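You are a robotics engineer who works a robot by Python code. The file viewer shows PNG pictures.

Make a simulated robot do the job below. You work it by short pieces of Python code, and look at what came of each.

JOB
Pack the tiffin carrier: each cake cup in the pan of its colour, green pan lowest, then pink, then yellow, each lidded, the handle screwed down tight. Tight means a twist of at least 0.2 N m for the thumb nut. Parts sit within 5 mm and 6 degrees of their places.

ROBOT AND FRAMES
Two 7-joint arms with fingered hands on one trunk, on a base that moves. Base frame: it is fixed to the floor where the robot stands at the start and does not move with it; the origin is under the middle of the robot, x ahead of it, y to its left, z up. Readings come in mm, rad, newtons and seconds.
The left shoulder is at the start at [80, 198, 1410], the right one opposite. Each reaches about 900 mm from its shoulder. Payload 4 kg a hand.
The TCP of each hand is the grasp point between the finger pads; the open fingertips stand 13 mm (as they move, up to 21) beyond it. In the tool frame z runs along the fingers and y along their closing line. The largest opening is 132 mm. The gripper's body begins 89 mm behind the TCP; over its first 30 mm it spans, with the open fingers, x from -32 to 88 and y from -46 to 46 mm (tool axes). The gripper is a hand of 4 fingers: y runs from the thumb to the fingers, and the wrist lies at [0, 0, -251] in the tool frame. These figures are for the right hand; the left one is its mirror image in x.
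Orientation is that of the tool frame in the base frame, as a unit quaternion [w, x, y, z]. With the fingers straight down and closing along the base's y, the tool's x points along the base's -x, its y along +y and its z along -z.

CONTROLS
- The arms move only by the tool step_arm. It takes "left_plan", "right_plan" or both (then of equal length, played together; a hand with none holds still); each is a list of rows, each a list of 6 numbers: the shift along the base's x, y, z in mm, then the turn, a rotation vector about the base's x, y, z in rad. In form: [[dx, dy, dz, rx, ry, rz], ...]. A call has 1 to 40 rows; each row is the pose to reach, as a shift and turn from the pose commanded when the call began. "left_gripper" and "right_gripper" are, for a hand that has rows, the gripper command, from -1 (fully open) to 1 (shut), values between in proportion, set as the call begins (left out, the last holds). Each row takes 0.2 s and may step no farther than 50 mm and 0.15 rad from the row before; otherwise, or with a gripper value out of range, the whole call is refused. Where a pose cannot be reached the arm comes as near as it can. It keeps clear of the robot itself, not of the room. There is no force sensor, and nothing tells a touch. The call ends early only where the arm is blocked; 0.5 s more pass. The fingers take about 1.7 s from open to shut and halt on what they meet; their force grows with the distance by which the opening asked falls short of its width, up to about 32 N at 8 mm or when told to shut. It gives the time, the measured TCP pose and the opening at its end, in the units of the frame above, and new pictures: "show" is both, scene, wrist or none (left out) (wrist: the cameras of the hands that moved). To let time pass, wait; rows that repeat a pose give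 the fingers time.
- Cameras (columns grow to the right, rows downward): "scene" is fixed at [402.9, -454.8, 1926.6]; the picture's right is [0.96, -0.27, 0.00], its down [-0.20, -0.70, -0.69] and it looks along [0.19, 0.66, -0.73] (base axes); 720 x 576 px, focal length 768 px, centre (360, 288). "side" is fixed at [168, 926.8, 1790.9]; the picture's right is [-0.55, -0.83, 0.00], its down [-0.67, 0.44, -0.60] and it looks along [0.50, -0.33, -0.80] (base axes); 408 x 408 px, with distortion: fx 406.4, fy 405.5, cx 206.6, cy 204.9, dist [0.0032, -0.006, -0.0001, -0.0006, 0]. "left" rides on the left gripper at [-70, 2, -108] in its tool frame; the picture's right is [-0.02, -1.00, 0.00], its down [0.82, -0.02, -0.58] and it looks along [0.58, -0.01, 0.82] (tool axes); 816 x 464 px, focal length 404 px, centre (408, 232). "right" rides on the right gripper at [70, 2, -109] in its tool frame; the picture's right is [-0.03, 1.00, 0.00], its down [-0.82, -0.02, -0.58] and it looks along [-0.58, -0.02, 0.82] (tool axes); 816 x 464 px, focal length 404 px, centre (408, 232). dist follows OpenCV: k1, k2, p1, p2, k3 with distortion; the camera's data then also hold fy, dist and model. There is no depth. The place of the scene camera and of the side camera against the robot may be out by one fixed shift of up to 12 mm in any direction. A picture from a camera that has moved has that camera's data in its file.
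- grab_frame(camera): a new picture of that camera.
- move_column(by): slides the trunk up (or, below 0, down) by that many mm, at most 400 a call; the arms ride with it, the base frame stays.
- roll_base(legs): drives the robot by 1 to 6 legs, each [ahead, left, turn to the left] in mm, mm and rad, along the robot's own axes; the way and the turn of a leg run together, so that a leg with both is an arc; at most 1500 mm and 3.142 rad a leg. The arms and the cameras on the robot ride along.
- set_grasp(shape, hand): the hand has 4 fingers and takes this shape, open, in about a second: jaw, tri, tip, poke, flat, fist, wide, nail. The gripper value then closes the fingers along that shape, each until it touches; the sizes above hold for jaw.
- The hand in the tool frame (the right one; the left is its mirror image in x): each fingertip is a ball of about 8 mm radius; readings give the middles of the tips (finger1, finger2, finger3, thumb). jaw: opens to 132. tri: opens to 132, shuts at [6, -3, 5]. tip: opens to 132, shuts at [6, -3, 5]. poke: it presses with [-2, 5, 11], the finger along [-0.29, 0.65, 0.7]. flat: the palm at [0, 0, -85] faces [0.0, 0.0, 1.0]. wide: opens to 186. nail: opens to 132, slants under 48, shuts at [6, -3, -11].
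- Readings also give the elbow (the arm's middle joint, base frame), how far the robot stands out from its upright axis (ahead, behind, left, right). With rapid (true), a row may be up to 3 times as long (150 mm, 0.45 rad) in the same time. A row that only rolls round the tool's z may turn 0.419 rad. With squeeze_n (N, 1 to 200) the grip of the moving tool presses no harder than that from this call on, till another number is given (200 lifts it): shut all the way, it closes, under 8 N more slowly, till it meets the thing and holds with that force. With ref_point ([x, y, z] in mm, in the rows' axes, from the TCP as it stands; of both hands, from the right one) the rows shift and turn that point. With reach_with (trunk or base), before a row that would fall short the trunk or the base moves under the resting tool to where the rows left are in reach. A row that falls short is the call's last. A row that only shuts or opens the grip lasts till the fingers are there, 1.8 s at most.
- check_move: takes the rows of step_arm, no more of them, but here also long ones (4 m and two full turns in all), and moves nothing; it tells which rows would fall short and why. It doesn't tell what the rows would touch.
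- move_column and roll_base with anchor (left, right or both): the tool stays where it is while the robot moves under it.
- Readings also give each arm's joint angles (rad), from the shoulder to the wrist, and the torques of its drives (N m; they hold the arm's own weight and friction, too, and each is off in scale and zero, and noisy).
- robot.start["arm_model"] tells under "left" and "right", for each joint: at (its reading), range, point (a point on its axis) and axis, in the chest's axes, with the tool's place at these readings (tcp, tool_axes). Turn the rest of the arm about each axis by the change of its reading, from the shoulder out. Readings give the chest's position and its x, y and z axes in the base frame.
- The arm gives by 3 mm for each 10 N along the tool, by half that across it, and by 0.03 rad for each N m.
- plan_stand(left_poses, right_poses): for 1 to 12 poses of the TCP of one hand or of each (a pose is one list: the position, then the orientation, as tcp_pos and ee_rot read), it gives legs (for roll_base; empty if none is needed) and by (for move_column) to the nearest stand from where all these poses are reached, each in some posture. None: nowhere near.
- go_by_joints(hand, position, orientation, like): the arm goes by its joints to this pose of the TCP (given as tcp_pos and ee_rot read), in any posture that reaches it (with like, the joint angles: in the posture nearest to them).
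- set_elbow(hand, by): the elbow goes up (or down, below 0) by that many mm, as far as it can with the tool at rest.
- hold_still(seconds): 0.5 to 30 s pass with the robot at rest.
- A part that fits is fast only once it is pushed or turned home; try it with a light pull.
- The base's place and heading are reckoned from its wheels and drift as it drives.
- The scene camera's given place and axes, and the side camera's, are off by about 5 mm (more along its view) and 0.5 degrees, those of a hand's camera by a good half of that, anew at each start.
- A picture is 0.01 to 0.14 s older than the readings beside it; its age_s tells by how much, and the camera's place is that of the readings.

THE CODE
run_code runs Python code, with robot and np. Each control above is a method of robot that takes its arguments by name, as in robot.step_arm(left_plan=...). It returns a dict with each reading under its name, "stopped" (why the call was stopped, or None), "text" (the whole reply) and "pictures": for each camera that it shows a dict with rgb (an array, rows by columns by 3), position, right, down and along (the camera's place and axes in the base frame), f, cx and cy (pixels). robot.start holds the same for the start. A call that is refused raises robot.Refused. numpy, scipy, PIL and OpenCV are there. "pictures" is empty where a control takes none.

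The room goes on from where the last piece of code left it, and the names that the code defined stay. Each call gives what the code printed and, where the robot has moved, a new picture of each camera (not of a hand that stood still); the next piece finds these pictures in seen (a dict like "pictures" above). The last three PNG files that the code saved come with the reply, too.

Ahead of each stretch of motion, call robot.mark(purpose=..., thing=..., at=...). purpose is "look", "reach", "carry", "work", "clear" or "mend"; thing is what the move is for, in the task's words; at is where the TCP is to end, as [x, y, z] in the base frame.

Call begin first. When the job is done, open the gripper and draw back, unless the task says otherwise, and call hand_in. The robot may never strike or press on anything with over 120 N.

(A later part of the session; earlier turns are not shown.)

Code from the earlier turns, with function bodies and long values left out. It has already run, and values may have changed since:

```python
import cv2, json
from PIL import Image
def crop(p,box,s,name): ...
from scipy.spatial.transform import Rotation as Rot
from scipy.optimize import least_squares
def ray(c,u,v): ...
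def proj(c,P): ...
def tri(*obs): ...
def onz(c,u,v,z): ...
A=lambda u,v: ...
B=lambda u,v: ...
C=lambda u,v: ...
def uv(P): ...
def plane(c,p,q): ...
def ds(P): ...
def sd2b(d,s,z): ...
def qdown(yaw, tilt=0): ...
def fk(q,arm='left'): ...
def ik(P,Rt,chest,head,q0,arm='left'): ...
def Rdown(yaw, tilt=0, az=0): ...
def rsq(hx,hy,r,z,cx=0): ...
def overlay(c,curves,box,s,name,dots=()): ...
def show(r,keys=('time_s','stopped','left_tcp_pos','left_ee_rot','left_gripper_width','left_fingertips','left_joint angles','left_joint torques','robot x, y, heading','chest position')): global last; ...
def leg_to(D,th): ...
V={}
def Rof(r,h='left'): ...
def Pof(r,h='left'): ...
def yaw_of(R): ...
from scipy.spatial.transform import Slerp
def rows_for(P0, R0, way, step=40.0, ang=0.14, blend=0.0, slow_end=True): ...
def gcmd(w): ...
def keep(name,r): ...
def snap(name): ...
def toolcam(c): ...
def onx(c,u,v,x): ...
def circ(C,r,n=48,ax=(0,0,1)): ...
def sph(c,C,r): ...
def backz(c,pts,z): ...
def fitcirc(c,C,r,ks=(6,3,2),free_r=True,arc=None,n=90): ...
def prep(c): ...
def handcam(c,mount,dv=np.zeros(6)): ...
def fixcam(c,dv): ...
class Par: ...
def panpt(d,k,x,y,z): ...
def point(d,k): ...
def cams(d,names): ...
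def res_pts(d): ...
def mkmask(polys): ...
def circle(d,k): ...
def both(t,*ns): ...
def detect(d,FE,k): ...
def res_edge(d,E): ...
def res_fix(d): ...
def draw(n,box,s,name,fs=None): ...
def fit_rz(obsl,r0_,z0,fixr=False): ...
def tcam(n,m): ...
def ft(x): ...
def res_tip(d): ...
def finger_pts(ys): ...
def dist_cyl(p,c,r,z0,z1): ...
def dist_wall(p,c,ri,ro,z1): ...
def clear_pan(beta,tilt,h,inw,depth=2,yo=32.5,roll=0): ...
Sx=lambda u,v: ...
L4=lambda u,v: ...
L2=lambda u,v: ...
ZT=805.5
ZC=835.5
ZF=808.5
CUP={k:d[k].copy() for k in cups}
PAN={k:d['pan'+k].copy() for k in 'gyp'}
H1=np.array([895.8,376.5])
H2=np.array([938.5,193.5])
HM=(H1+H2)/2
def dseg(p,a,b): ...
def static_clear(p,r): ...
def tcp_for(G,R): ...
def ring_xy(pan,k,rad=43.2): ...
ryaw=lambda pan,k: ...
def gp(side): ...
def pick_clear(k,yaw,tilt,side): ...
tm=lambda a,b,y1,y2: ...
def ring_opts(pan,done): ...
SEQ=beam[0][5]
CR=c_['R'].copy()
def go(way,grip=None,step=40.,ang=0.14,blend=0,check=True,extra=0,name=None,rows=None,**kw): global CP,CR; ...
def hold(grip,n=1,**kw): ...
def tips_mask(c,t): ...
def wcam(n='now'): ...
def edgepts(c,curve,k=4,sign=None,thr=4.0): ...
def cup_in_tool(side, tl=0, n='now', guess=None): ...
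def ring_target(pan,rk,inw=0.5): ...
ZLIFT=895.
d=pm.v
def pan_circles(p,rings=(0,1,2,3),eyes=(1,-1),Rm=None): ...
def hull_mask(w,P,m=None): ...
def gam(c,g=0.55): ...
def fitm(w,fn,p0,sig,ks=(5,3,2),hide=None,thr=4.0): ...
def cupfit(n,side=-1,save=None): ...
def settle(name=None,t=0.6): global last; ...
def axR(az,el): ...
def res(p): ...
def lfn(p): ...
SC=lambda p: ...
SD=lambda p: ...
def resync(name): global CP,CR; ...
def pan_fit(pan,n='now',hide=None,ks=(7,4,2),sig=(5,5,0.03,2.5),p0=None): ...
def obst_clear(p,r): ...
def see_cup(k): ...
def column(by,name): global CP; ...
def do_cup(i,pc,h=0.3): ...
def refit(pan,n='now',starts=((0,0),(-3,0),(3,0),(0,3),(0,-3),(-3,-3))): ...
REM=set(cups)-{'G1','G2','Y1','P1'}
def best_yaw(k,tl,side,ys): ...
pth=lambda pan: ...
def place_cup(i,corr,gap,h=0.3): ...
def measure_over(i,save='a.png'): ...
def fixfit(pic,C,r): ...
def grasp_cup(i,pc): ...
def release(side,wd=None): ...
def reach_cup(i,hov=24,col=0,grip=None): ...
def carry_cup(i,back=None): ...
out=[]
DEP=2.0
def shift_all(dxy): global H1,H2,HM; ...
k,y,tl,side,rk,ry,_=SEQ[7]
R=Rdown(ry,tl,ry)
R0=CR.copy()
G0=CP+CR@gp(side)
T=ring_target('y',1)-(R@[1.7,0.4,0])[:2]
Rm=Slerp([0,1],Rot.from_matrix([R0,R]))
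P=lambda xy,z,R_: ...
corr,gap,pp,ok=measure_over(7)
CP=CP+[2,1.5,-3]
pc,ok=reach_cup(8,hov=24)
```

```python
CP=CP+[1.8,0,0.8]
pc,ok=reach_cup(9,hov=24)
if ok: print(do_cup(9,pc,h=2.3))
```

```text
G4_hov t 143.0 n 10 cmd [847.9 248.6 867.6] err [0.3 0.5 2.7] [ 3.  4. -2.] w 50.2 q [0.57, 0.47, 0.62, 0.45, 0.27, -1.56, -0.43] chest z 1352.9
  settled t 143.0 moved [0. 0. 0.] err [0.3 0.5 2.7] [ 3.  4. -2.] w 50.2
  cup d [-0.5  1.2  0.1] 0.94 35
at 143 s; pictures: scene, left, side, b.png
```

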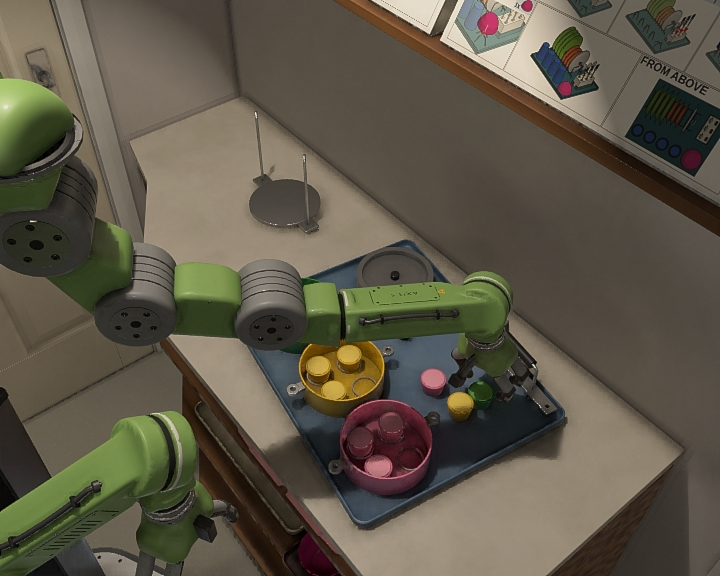

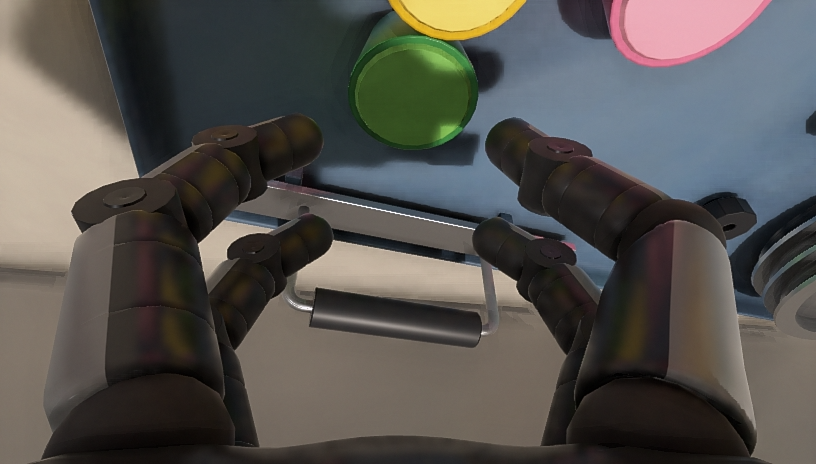

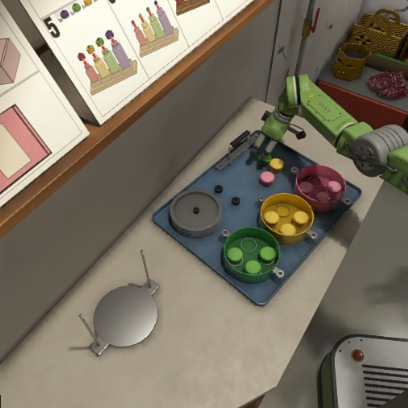

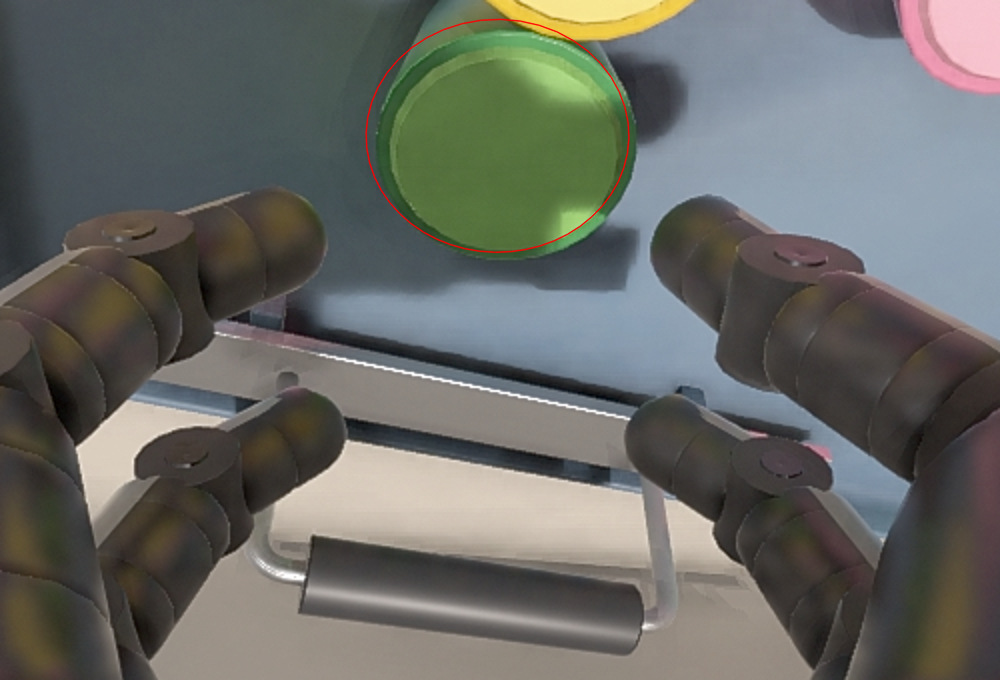

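```python
def see_cup(k):
    T=CUP[k];w=gam(wcam(),0.7);w.pop('sm')
    o=[fitm(w,lambda p:[(p,22.4),(p-[0,0,0.2],20.0)],np.r_[T+s_,ZC],[3,3,0.7],ks=(5,3,2),thr=3) for s_ in((0,0),(2.5,0),(-2.5,0),(0,2.5),(0,-2.5),(2,2),(-2,-2))]
    p,r_,n_=max(o,key=lambda x:x[2]);print('  cup d',p-np.r_[T,ZC],r_,n_)
    overlay(w,[(circ(p,22.4),(255,0,0))],(160,20,660,360),2,'b.png')
    if np.linalg.norm(p[:2]-T)>2: CUP[k]=p[:2].copy()
    return p,(r_<0.5 and n_>60 and np.linalg.norm(p[:2]-T)<6)
def scene_pan(pan,pic,off=np.array([0.8,-0.2])):
    c=SC(pic);c.pop('sm',None);p0=PAN[pan]-np.r_[off,0]
    o=[fitm(c,lambda p:pan_circles(np.r_[p,0],())[:1]+pan_circles(np.r_[p,0],())[2::2],p0+np.r_[s_,0],[8,8,0.05],ks=(2.5,1.5,1.5)) for s_ in((0,0),(-3,0),(0,3),(-3,3),(3,0),(0,-3))]
    p,r_,n_=max(o,key=lambda x:x[2]);print(pan,p[:2]-p0[:2],round(np.degrees(p[2]-p0[2]),1),r_,n_);return p+np.r_[off,0]
for pan in 'yp': pn=scene_pan(pan,seen['scene'])
PAN['p']=pn
pc,ok=see_cup('G4')
if ok: print(do_cup(9,pc,h=2.3))
```

```text
y [0.4 0.5] 0.0 0.18 161
p [-2.1  0.2] 0.6 0.23 163
  cup d [0.1 3.3 0.5] 0.19 113
v76 t 144.0 n 3 cmd [847.9 251.7 842.5] err [-0.2 -0.2 -0. ] [ 3.  3. -4.] w 50.2 q [0.57, 0.5, 0.54, 0.43, 0.23, -1.46, -0.46] chest z 1352.9
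  cup - pinch [ 1.3 -0.   0.3] (0.37, 87)
G4_grip t 145.2 n 1 cmd [847.9 251.7 842.5] err [-0.4 -1.4 -0.1] [ 3.  3. -4.] w 36.1 q [0.57, 0.5, 0.54, 0.43, 0.23, -1.46, -0.46] chest z 1352.8
  tips [ 28.1  17.1 -17.3 -27.2]
G4_over t 149.5 n 19 cmd [594.8 490.9 862.5] err [ 1.  -2.8  0.1] [-2.  1.  2.] w 36.5 q [1.09, -0.13, 1.28, 0.39, 0.52, -2.15, 1.44] chest z 1351.2
  settled t 149.5 moved [0. 0. 0.] err [ 1.  -2.8  0.1] [-2.  1.  2.] w 36.5
  in hand [-19.6   0.1   2.7] swing -5.4 0.76 36 | pan d [-1.4  0.1] -0.16 -0.4 0.42 194 | corr [-5.3  4.1] gap 16.4
CHECK over
False
at 150 s; pictures: scene, left, side, b.png, a.png
```

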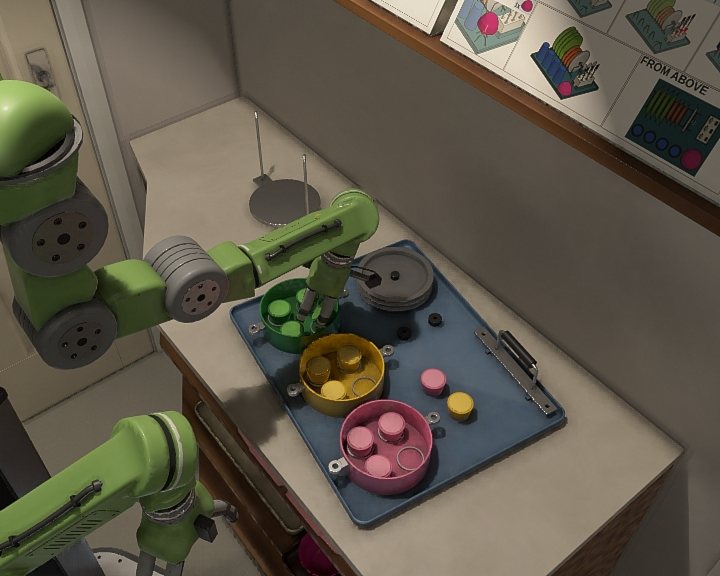

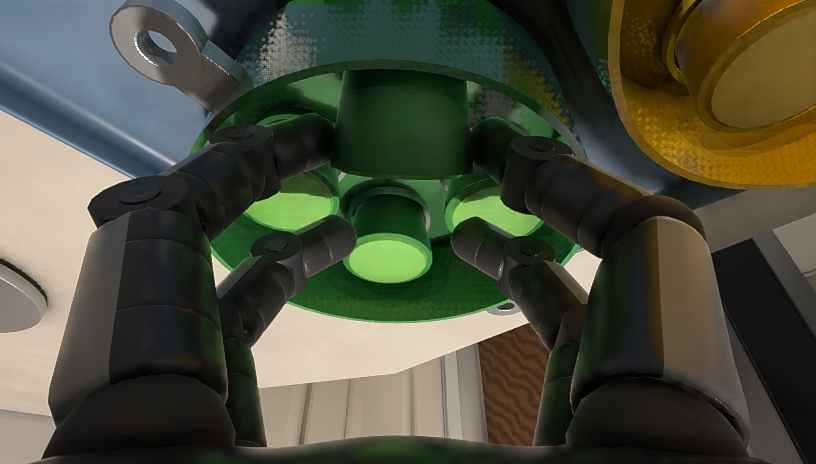

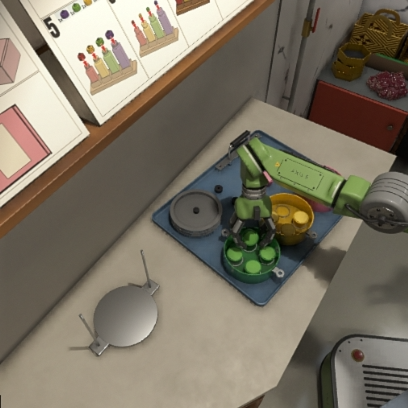

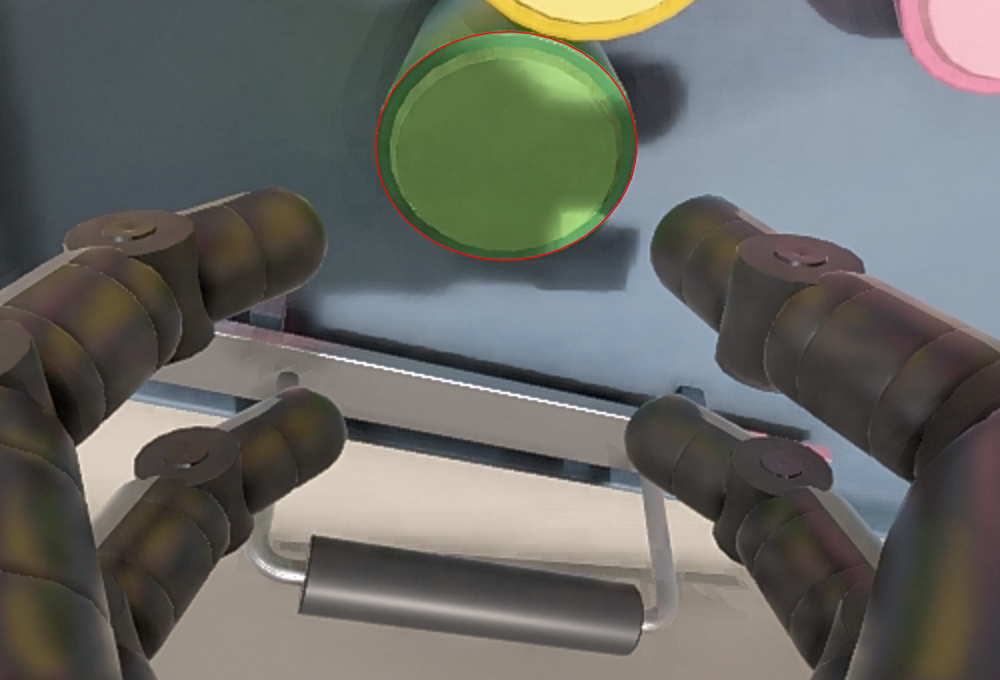

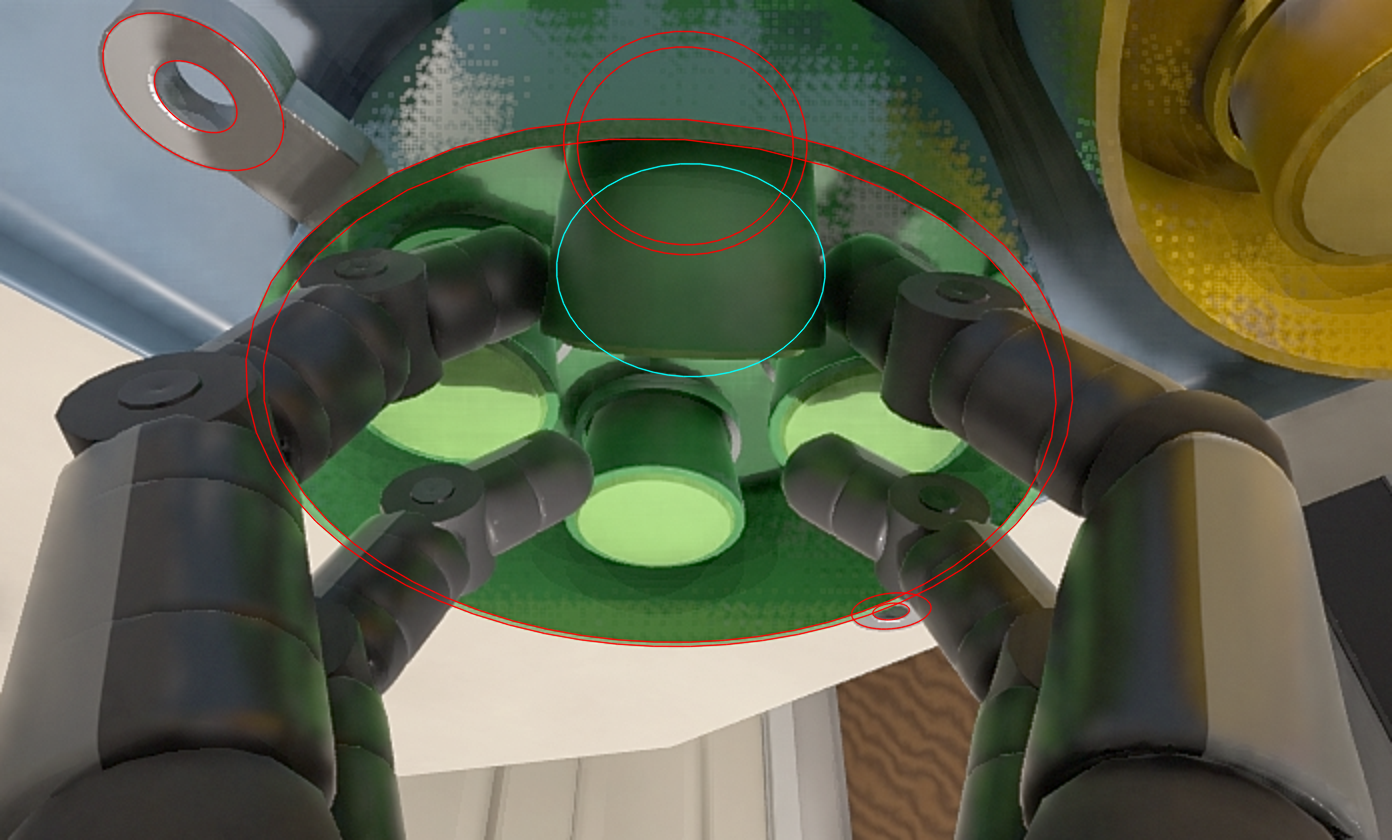

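```python
w=gam(wcam(),0.55);w.pop('sm');G=w['P']+w['R']@gp(-1);print(V['now']['tips'])
inward=np.radians(yaw_of(w['R']))
def cone_sil(top,a):
    return cv2.convexHull(proj(w,np.r_[circ(top,22.45,120,a),circ(top-30*a,17.7,120,a)]).astype(np.float32))
sp=np.array([(566,172),(553,260),(541,336),(600,349),(680,354),(770,352),(826,341),(822,260),(816,172)])/2+[60,0]
def rs(p):
    a=axR(p[3],p[4])[:,2];h=cone_sil(G+p[:3],a)
    return np.r_[[cv2.pointPolygonTest(h,(float(x),float(y)),True) for x,y in sp],(p[:3]-a*(p[:3]@a))@w['R'][:,2]/1.5,(p[3]-inward)/0.1]
for el in(35,45):
    s=least_squares(rs,np.r_[axR(inward,np.radians(el))[:,2]*5,inward,np.radians(el)],diff_step=None,x_scale=[1,1,1,.05,.05],jac='3-point',method='trf',max_nfev=1) 
from scipy.optimize import minimize
s=minimize(lambda x:(rs(x*[1,1,1,.05,.05])**2).sum(),np.r_[axR(inward,0.7)[:,2]*6,inward/.05,0.7/.05],method='Powell');p=s.x*[1,1,1,.05,.05]
a=axR(p[3],p[4])[:,2];top=G+p[:3];print(p[:3],np.degrees(p[3:]),np.round(rs(p),1),'depth',p[:3]@a)
fc=circ(top-30*a,17.7,60,a);print('foot max radius in pan',np.linalg.norm(fc[:,:2]-PAN['g'][:2],axis=1).max(),'z of it',fc[np.argmax(np.linalg.norm(fc[:,:2]-PAN['g'][:2],axis=1)),2],'lowest',fc[:,2].min(),circ(top,22.45,60,a)[:,2].min())
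overlay(w,[(circ(top,22.45,60,a),(255,0,0)),(fc,(0,255,255))],(280,30,530,230),5,'a.png')
Image.fromarray(np.hstack([np.array(Image.fromarray(gam(V[n])['rgb']).crop((280,0,540,260)).resize((780,780),Image.BICUBIC)) for n in('v76','G4_grip')])).save('b.png')
```

```text
[[-18.3  28.1   5.6]
 [ 17.4  24.8   5.1]
 [ 18.5 -25.4   5.5]
 [-18.1 -27.6   5.8]]
[-6.2  4.2  3.6] [151.1  38.5] [ 0.2  0.5 -0.1 -0.6 -0.3  1.2  1.2 -0.1 -0.6  1.1 -0.3] depth 8.076202144333244
foot max radius in pan 72.05279873709948 z of it 851.2905638173659 lowest 823.6261468529209 838.5660083315831
at 150 s; pictures: a.png, b.png
```

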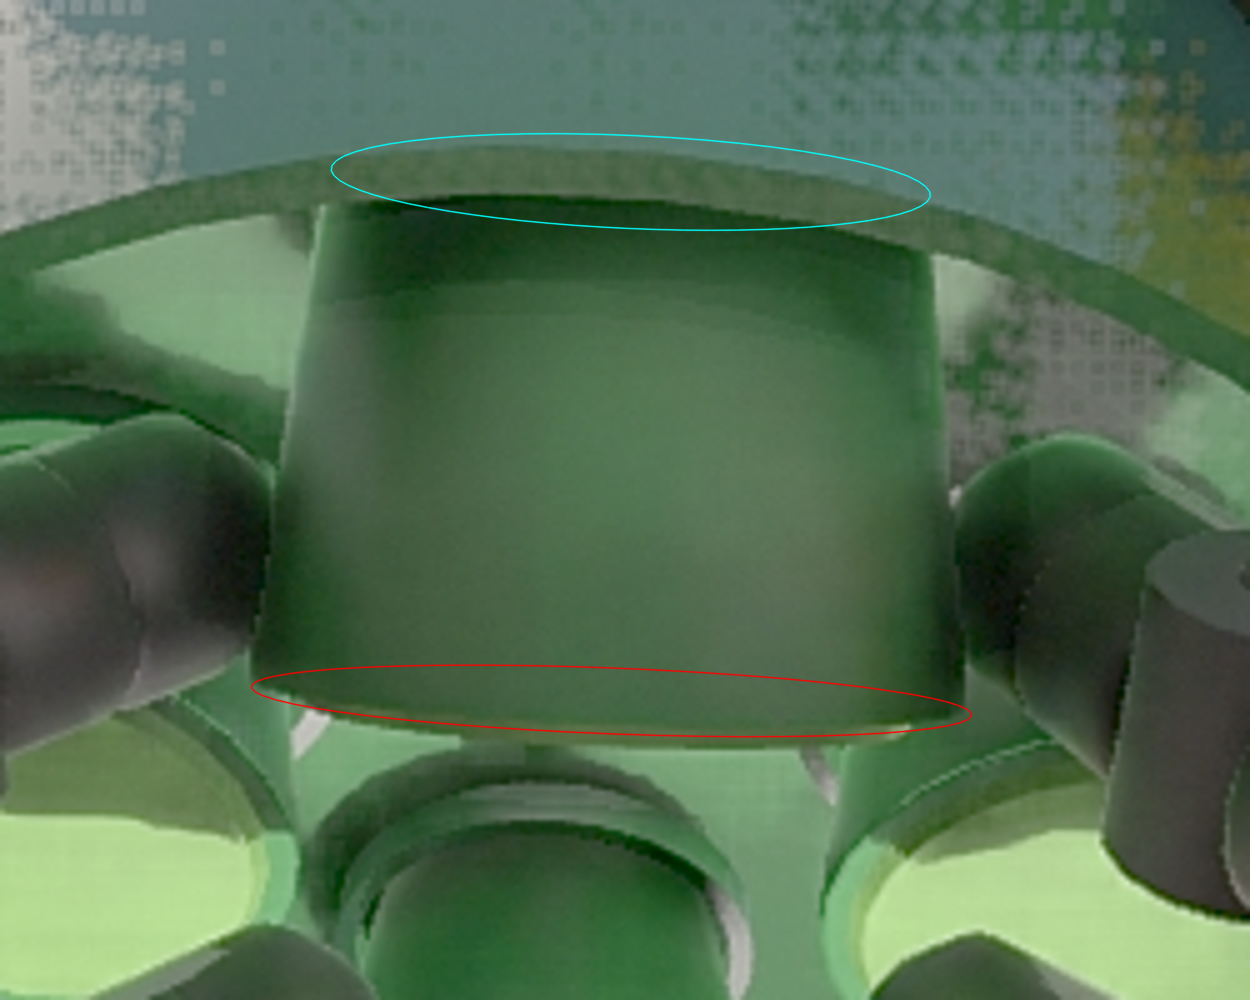

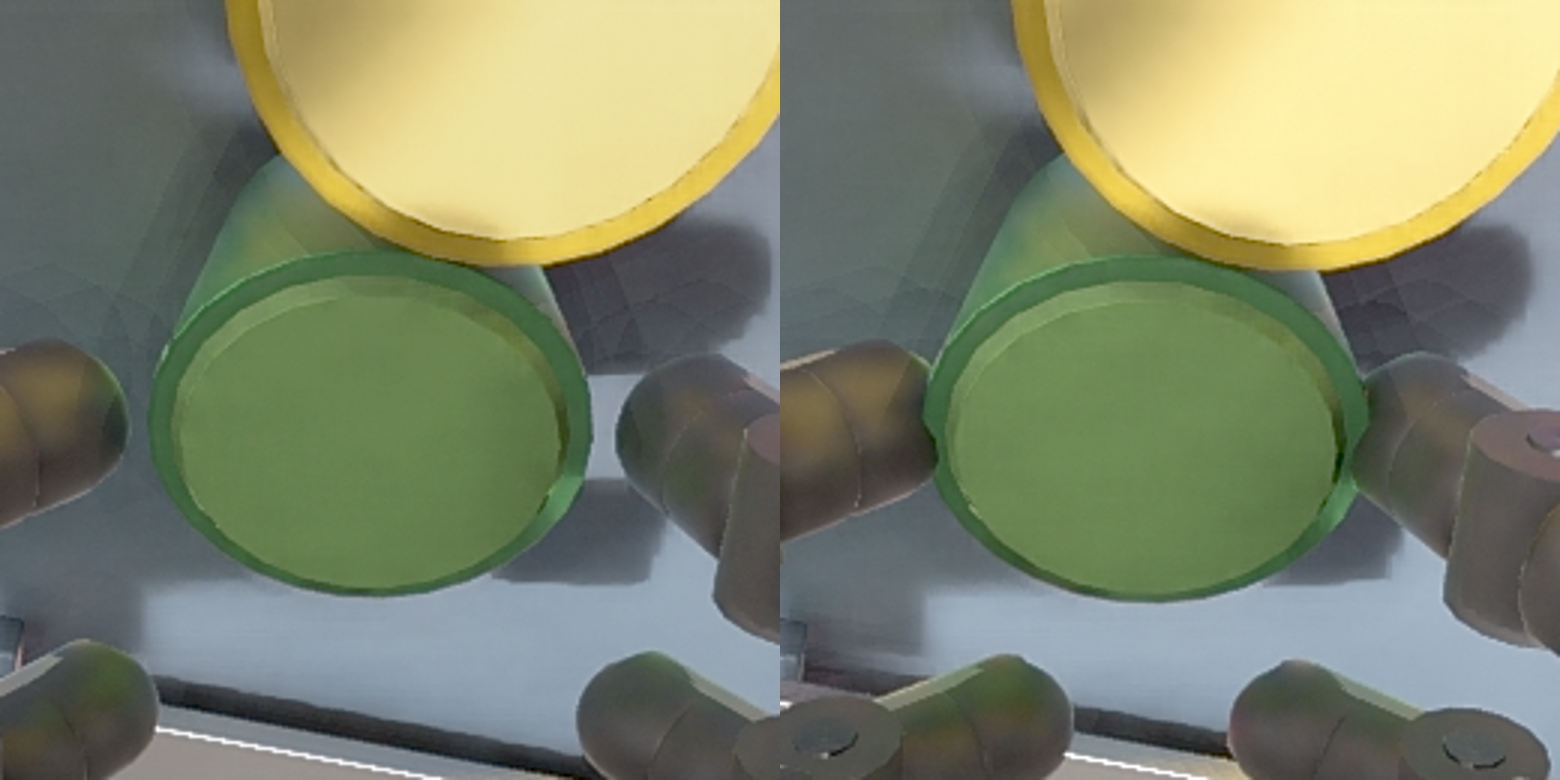

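```python
topT=w['R'].T@(top-w['P']);axT=w['R'].T@a;print(topT,axT)
Rs=Rdown(65,44,65);a=Rs@axT;tilt=np.arccos(a[2]);low=(Rs@topT-30*a)[2]-17.7*np.sin(tilt);print('left tilt',np.degrees(tilt))
Ts=np.r_[np.array([826,374])-(Rs@gp(-1))[:2],ZT-low];print(Ts,Ts+Rs@gp(-1))
G0=CP+CR@gp(-1);Rm=Slerp([0,1],Rot.from_matrix([CR,Rs]));ui=np.r_[np.cos(inward),np.sin(inward),0]
robot.mark(purpose='mend',thing='green cake cup',at=list(Ts))
go([(CP+3*ui+[0,0,8],CR),(CP+4*ui+[0,0,46],CR)],step=20,name='G4_out')
print(Rot.from_matrix(Rs@CR.T).magnitude())
P=lambda G,t:(np.array(G,float)-Rm(t).as_matrix()@gp(-1),Rm(t).as_matrix())
Image.fromarray(np.hstack([np.array(Image.fromarray(gam(V[n])['rgb']).crop((280,0,540,260)).resize((780,780),Image.BICUBIC)) for n in('G4_over','G4_out')])).save('b.png')
way=[P([720,425,903],0.45),P([815,380,885],0.92),(Ts+[0,0,25],Rs),(Ts+[0,0,7],Rs)]
print(robot.check_move(left_plan=rows_for(CP,CR,way,35,0.13,5))['text'])
```

```text
[-10.    0.9   3.7] [ 0.9  0.  -0.4]
left tilt 24.54133741680822
[830.1 382.7 849.8] [826.  374.  833.6]
G4_out t 150.8 n 4 cmd [591.3 492.7 908.5] err [ 0.4 -0.3 -0.5] [ 0. -2.  1.] w 36.7 q [1.1, -0.18, 1.44, 0.37, 0.59, -2.28, 1.48] chest z 1351.2
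1.584051179779506
every row is in reach
left fingertips at the last pose, as now bent (base frame): [[851.0, 361.0, 840.0], [859.0, 386.0, 865.0], [813.0, 407.0, 865.0], [801.0, 385.0, 840.0]]
at 151 s; pictures: scene, left, side, b.png
```

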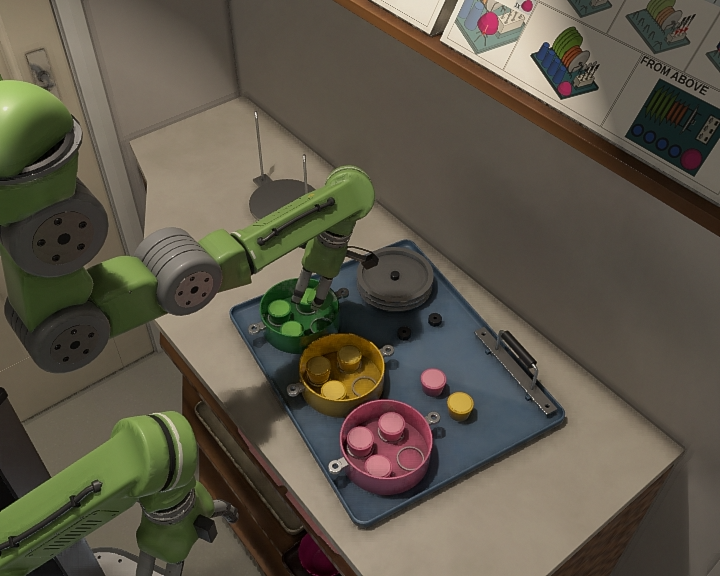

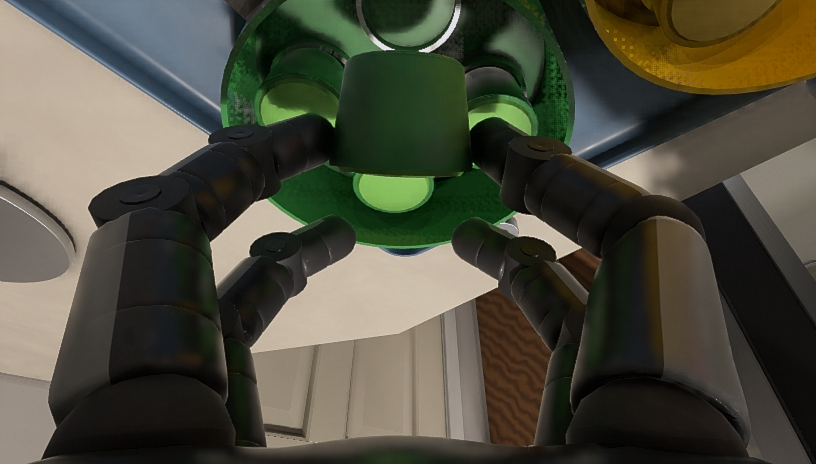

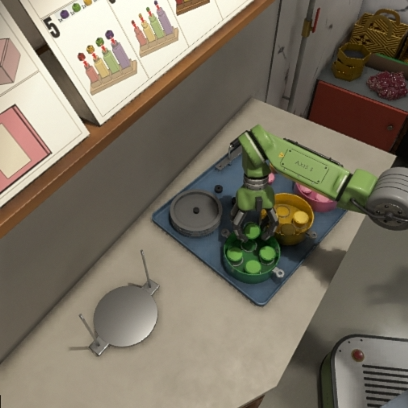

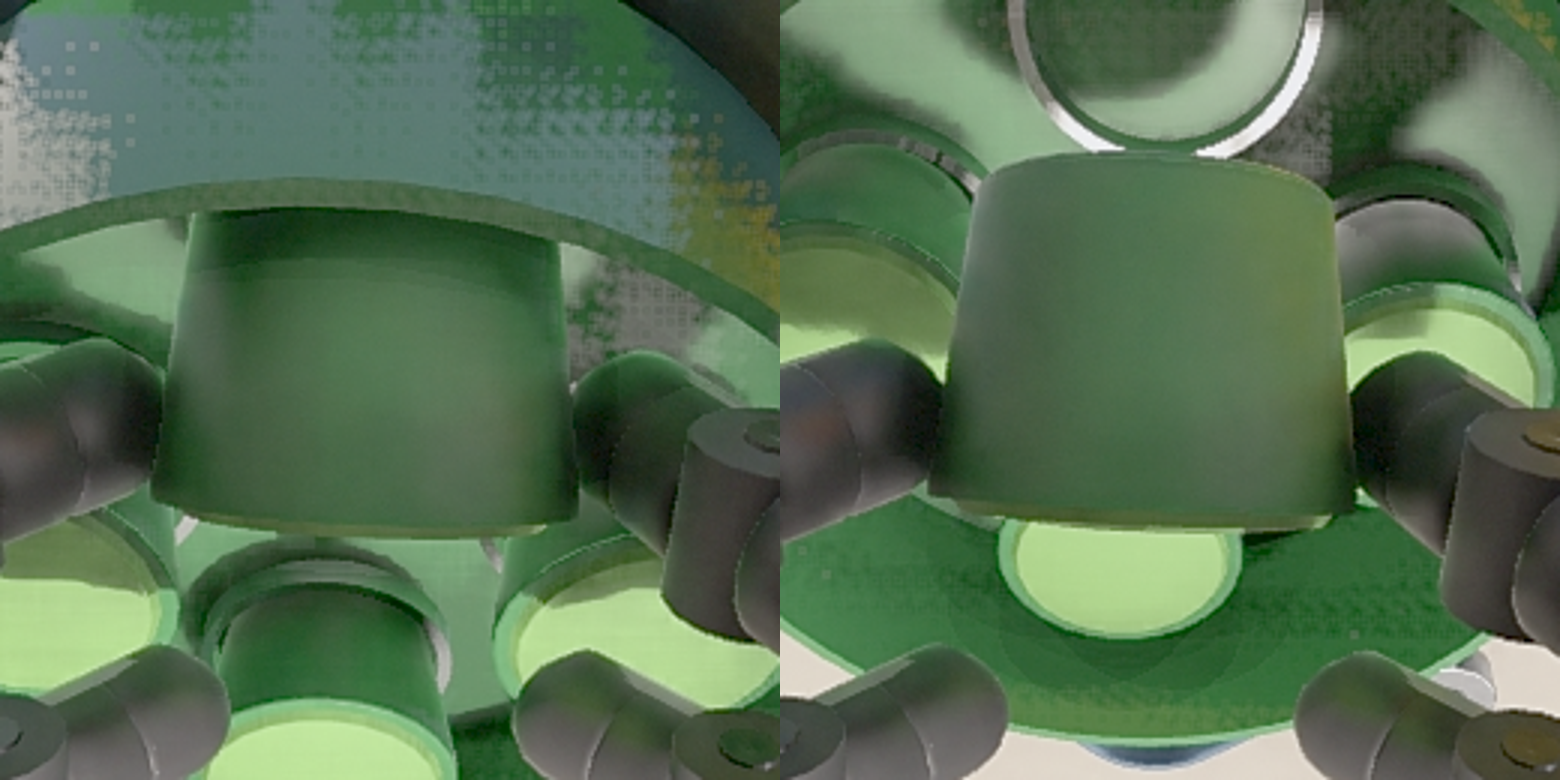

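```python
w=gam(wcam(),0.55);w.pop('sm');G=w['P']+w['R']@gp(-1)
sp=np.array([(975,192),(952,330),(928,494),(1000,510),(1150,518),(1280,518),(1357,512),(1347,350),(1335,212),(1040,159),(1140,151),(1250,166)]);sp=(sp-[780,0])/3+[280,0]
s=minimize(lambda x:(rs(x*[1,1,1,.05,.05])**2).sum(),np.r_[axR(inward,0.7)[:,2]*8,inward/.05,0.7/.05],method='Powell');p=s.x*[1,1,1,.05,.05]
a=axR(p[3],p[4])[:,2];top=G+p[:3];print(p[:3],np.degrees(p[3:]),np.round(rs(p),1))
topT=w['R'].T@(top-w['P']);axT=w['R'].T@a
a=Rs@axT;tilt=np.arccos(a[2]);low=(Rs@topT-30*a)[2]-17.7*np.sin(tilt);print('left tilt',np.degrees(tilt))
Ts=np.r_[np.array([826,374])-(Rs@gp(-1))[:2],ZT-low];print(Ts)
if np.degrees(tilt)<33:
    go([P([720,425,903],0.45),P([815,380,885],0.92),(Ts+[0,0,25],Rs),(Ts+[0,0,7],Rs)],step=35,ang=0.13,blend=5,name='G4_tilt');settle()
    w=gam(wcam(),0.7);t_=w['P']+w['R']@topT;a=w['R']@axT;print('lowest',(t_-30*a)[2]-17.7*np.sqrt(1-a[2]**2))
    overlay(w,[(circ(t_,22.45,60,a),(255,0,0)),(circ(t_-30*a,17.7,60,a),(0,255,255))]+[(circ(np.r_[H1,818.8],3.5),(0,255,255)),(circ(point(d,'nut2')+[.8,-.2,0],13.5),(0,255,255))],(0,0,816,420),2,'a.png')
```

```text
[-5.   3.8  4.1] [151.8  40.1] [ 0.9  0.1  0.2 -0.4 -0.5 -0.1  0.4  0.6  0.4 -0.1 -1.4  0.6  0.5 -0.1]
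left tilt 22.881087192684078
[830.1 382.7 849.8]
G4_tilt t 154.2 n 14 cmd [830.1 382.7 856.8] err [-1.   0.5 -1.6] [-1.  3. -3.] w 37.4 q [0.59, 0.38, 0.6, 0.39, -0.37, -1.43, 0.31] chest z 1350.2
  settled t 154.2 moved [0. 0. 0.] err [-1.   0.5 -1.6] [-1.  3. -3.] w 37.4
lowest 810.9011562180742
at 154 s; pictures: scene, left, side, a.png
```

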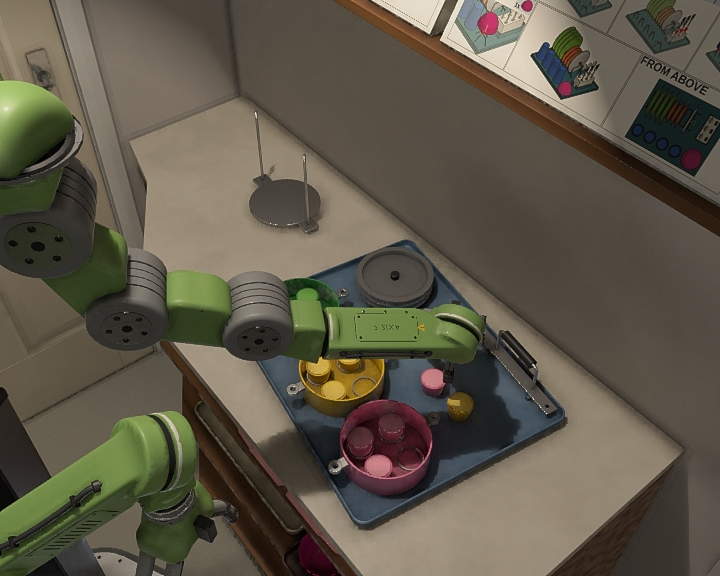

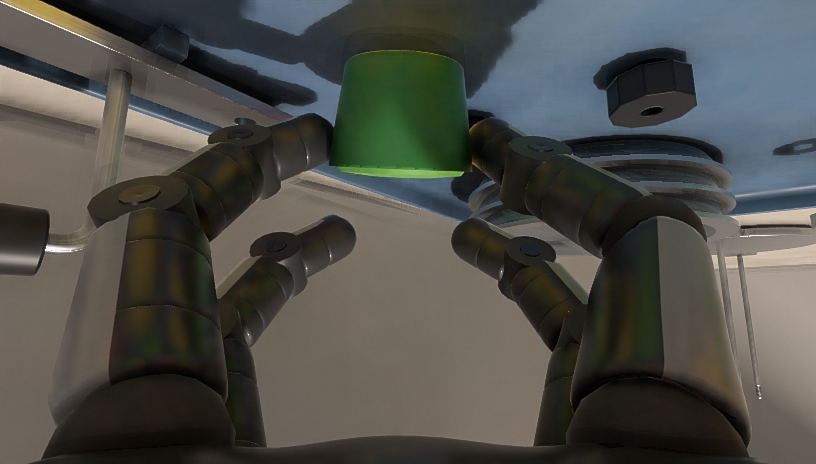

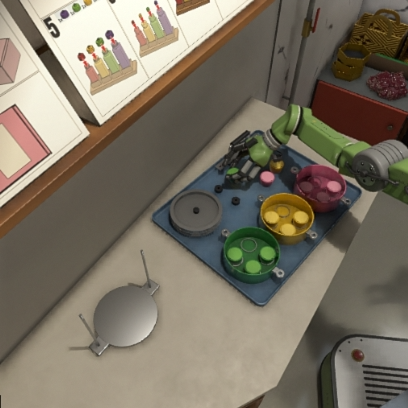

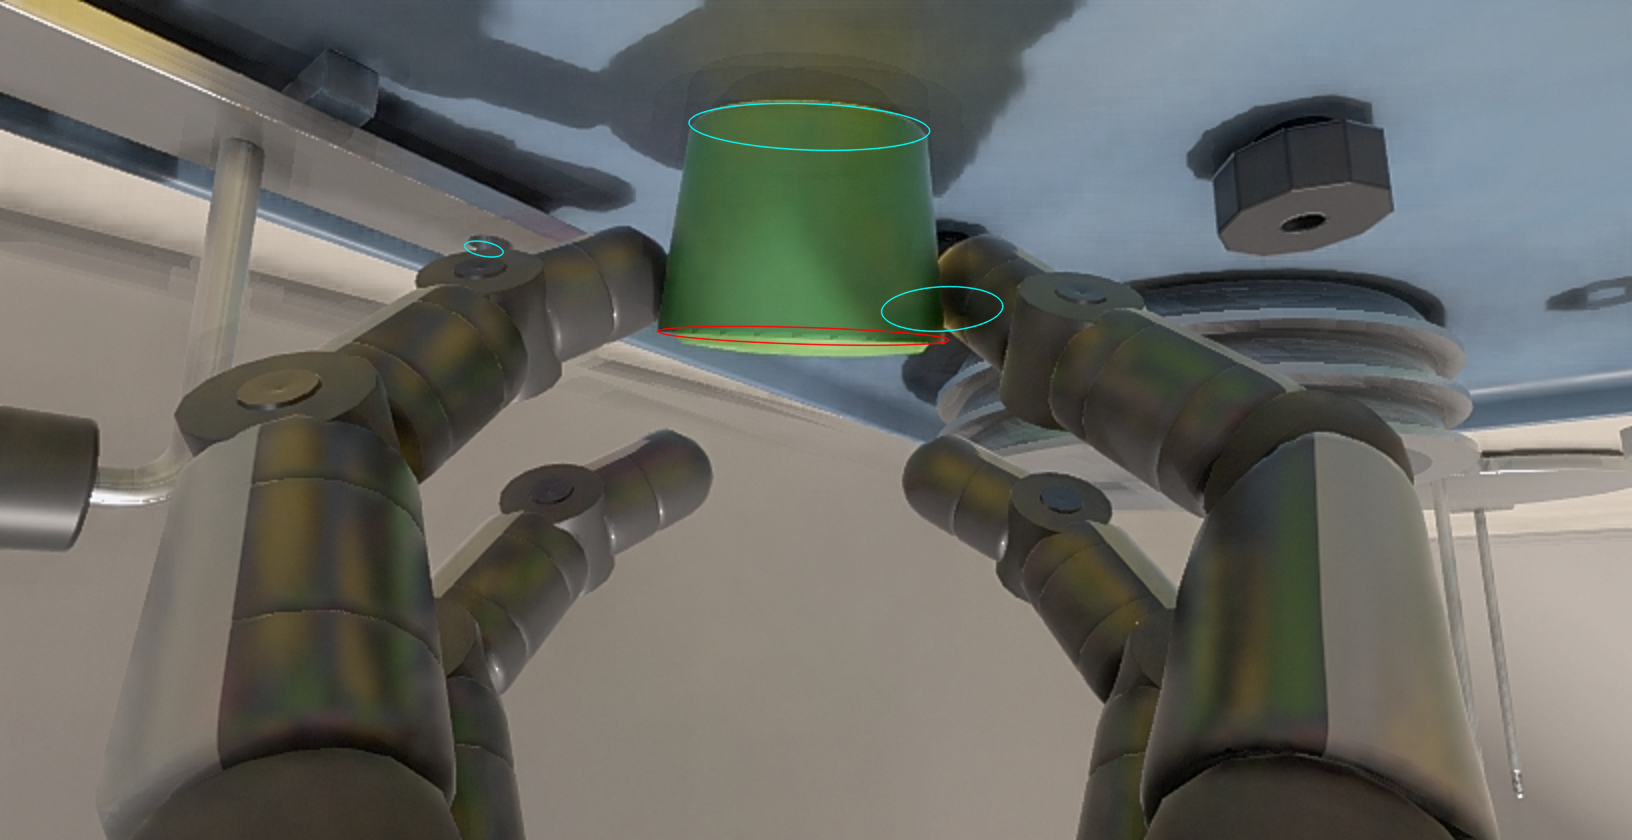

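```python
ub=-np.array([np.cos(np.radians(65)),np.sin(np.radians(65)),0])
go([(CP+[0,0,-5.8],CR),(CP+3*ub+[0,0,-7],CR),(CP+6*ub+[0,0,-8],CR)],step=5)
hold(gcmd(52),name='G4_rel');print(V['now']['tips'][:,1]);settle()
w=gam(wcam(),0.7);w.pop('sm');G=w['P']+w['R']@gp(-1)
o=[fitm(w,lambda p:[(p,22.4),(p-[0,0,30],17.7,None,(180,310))],np.r_[G[:2]+s_*ub[:2],ZC],[4,4,0.5],ks=(6,4,2),thr=3) for s_ in(-4,-2,0,2,4,6)]
best=max(o,key=lambda x:x[2]);print(best,best[0]-G);overlay(w,[(circ(best[0],22.4),(255,0,0)),(circ(best[0]-[0,0,30],17.7),(255,0,0))],(260,0,560,220),4,'a.png')
```

```text
v81 t 155.3 n 4 cmd [827.5 377.3 848.8] err [-1.1 -0.2 -2.4] [-3.  3. -0.] w 37.0 q [0.58, 0.38, 0.59, 0.39, -0.38, -1.42, 0.33] chest z 1350.2
G4_rel t 156.6 n 1 cmd [827.5 377.3 848.8] err [-1.   0.1 -2.4] [-3.  3. -0.] w 50.8 q [0.58, 0.38, 0.59, 0.39, -0.38, -1.42, 0.33] chest z 1350.2
[ 34.4  33.  -32.8 -34.7]
  settled t 156.6 moved [0. 0. 0.] err [-1.   0.1 -2.4] [-3.  3. -0.] w 50.8
(array([824.6, 370.5, 834.9]), 0.38, 88) [2.2 1.9 4.7]
at 157 s; pictures: scene, left, side, a.png
```

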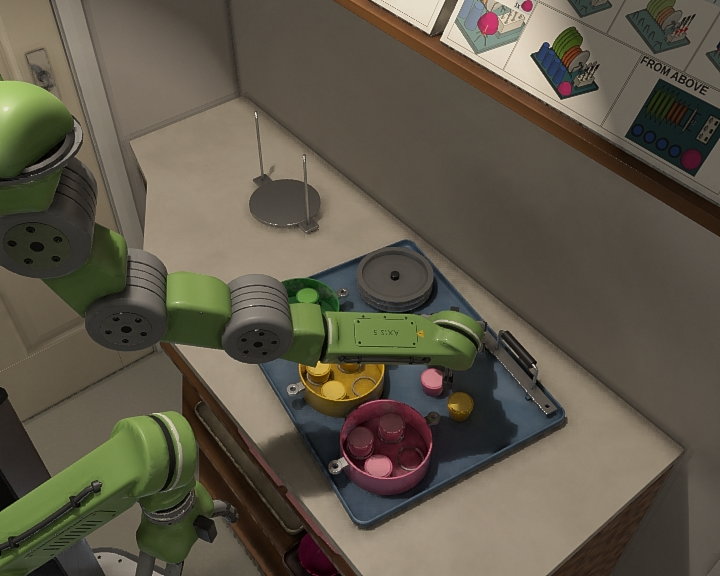

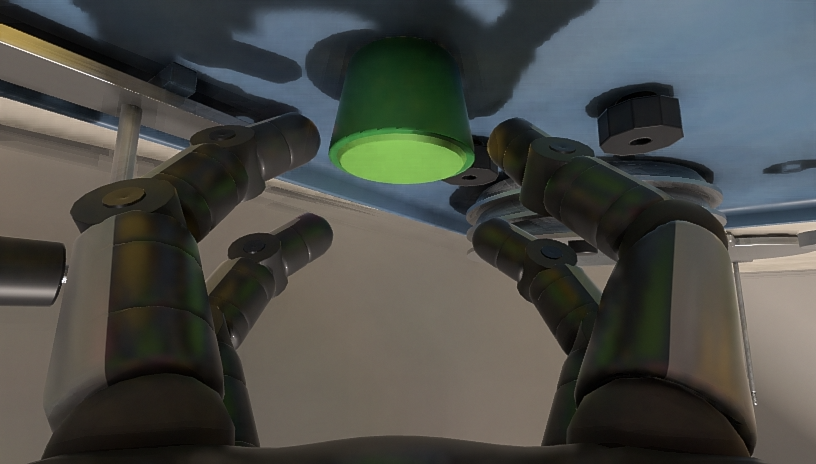

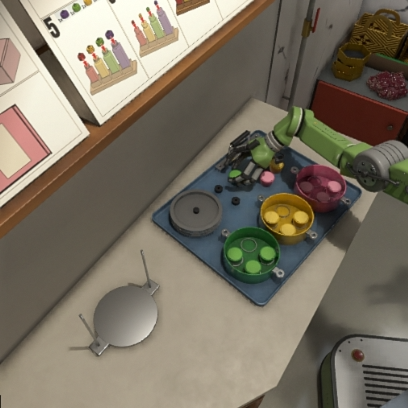

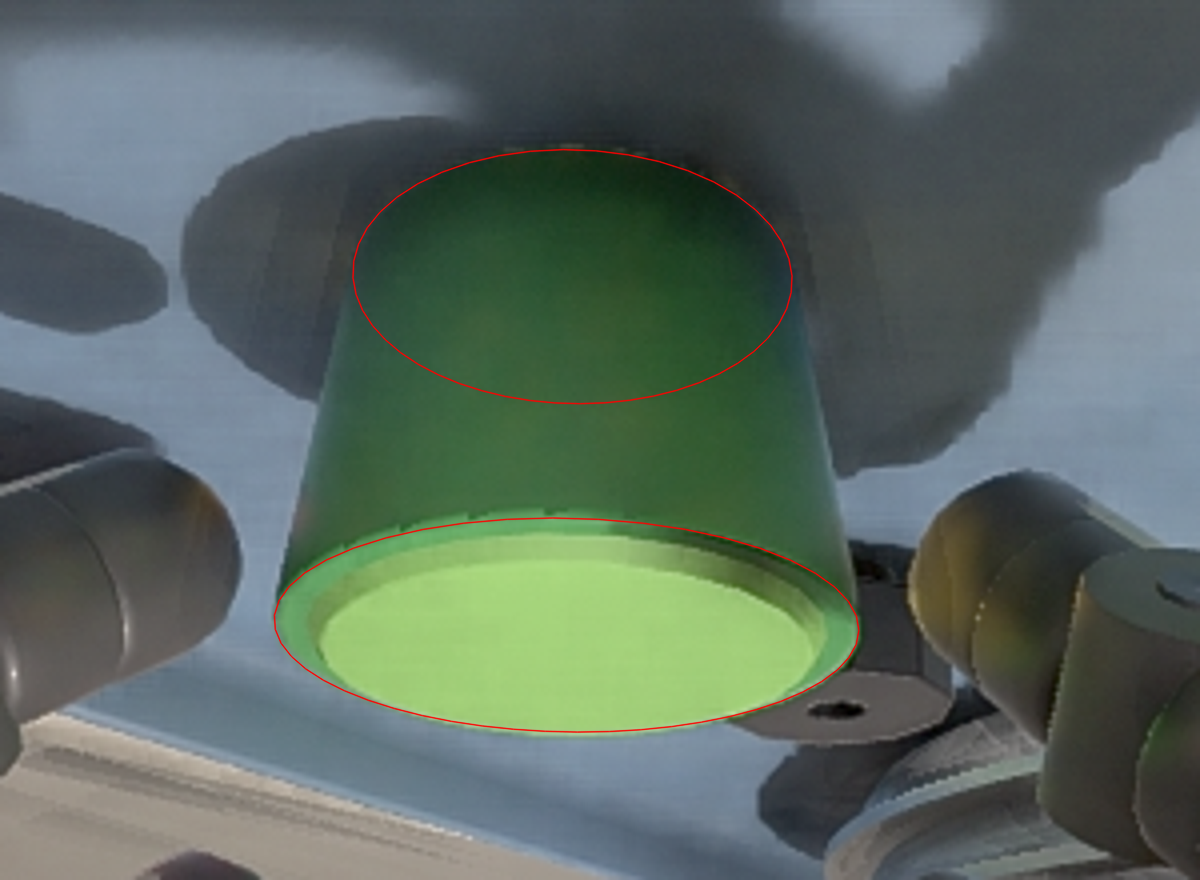

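```python
import inspect
from PIL import Image
Image.fromarray(robot.grab_frame(camera='scene')['pictures']['scene']['rgb']).save('a.png')
Image.fromarray(robot.grab_frame(camera='left')['pictures']['left']['rgb']).save('b.png')
Image.fromarray(robot.grab_frame(camera='side')['pictures']['side']['rgb']).save('c.png')
```

```text
at 157 s; pictures: a.png, b.png, c.png
```

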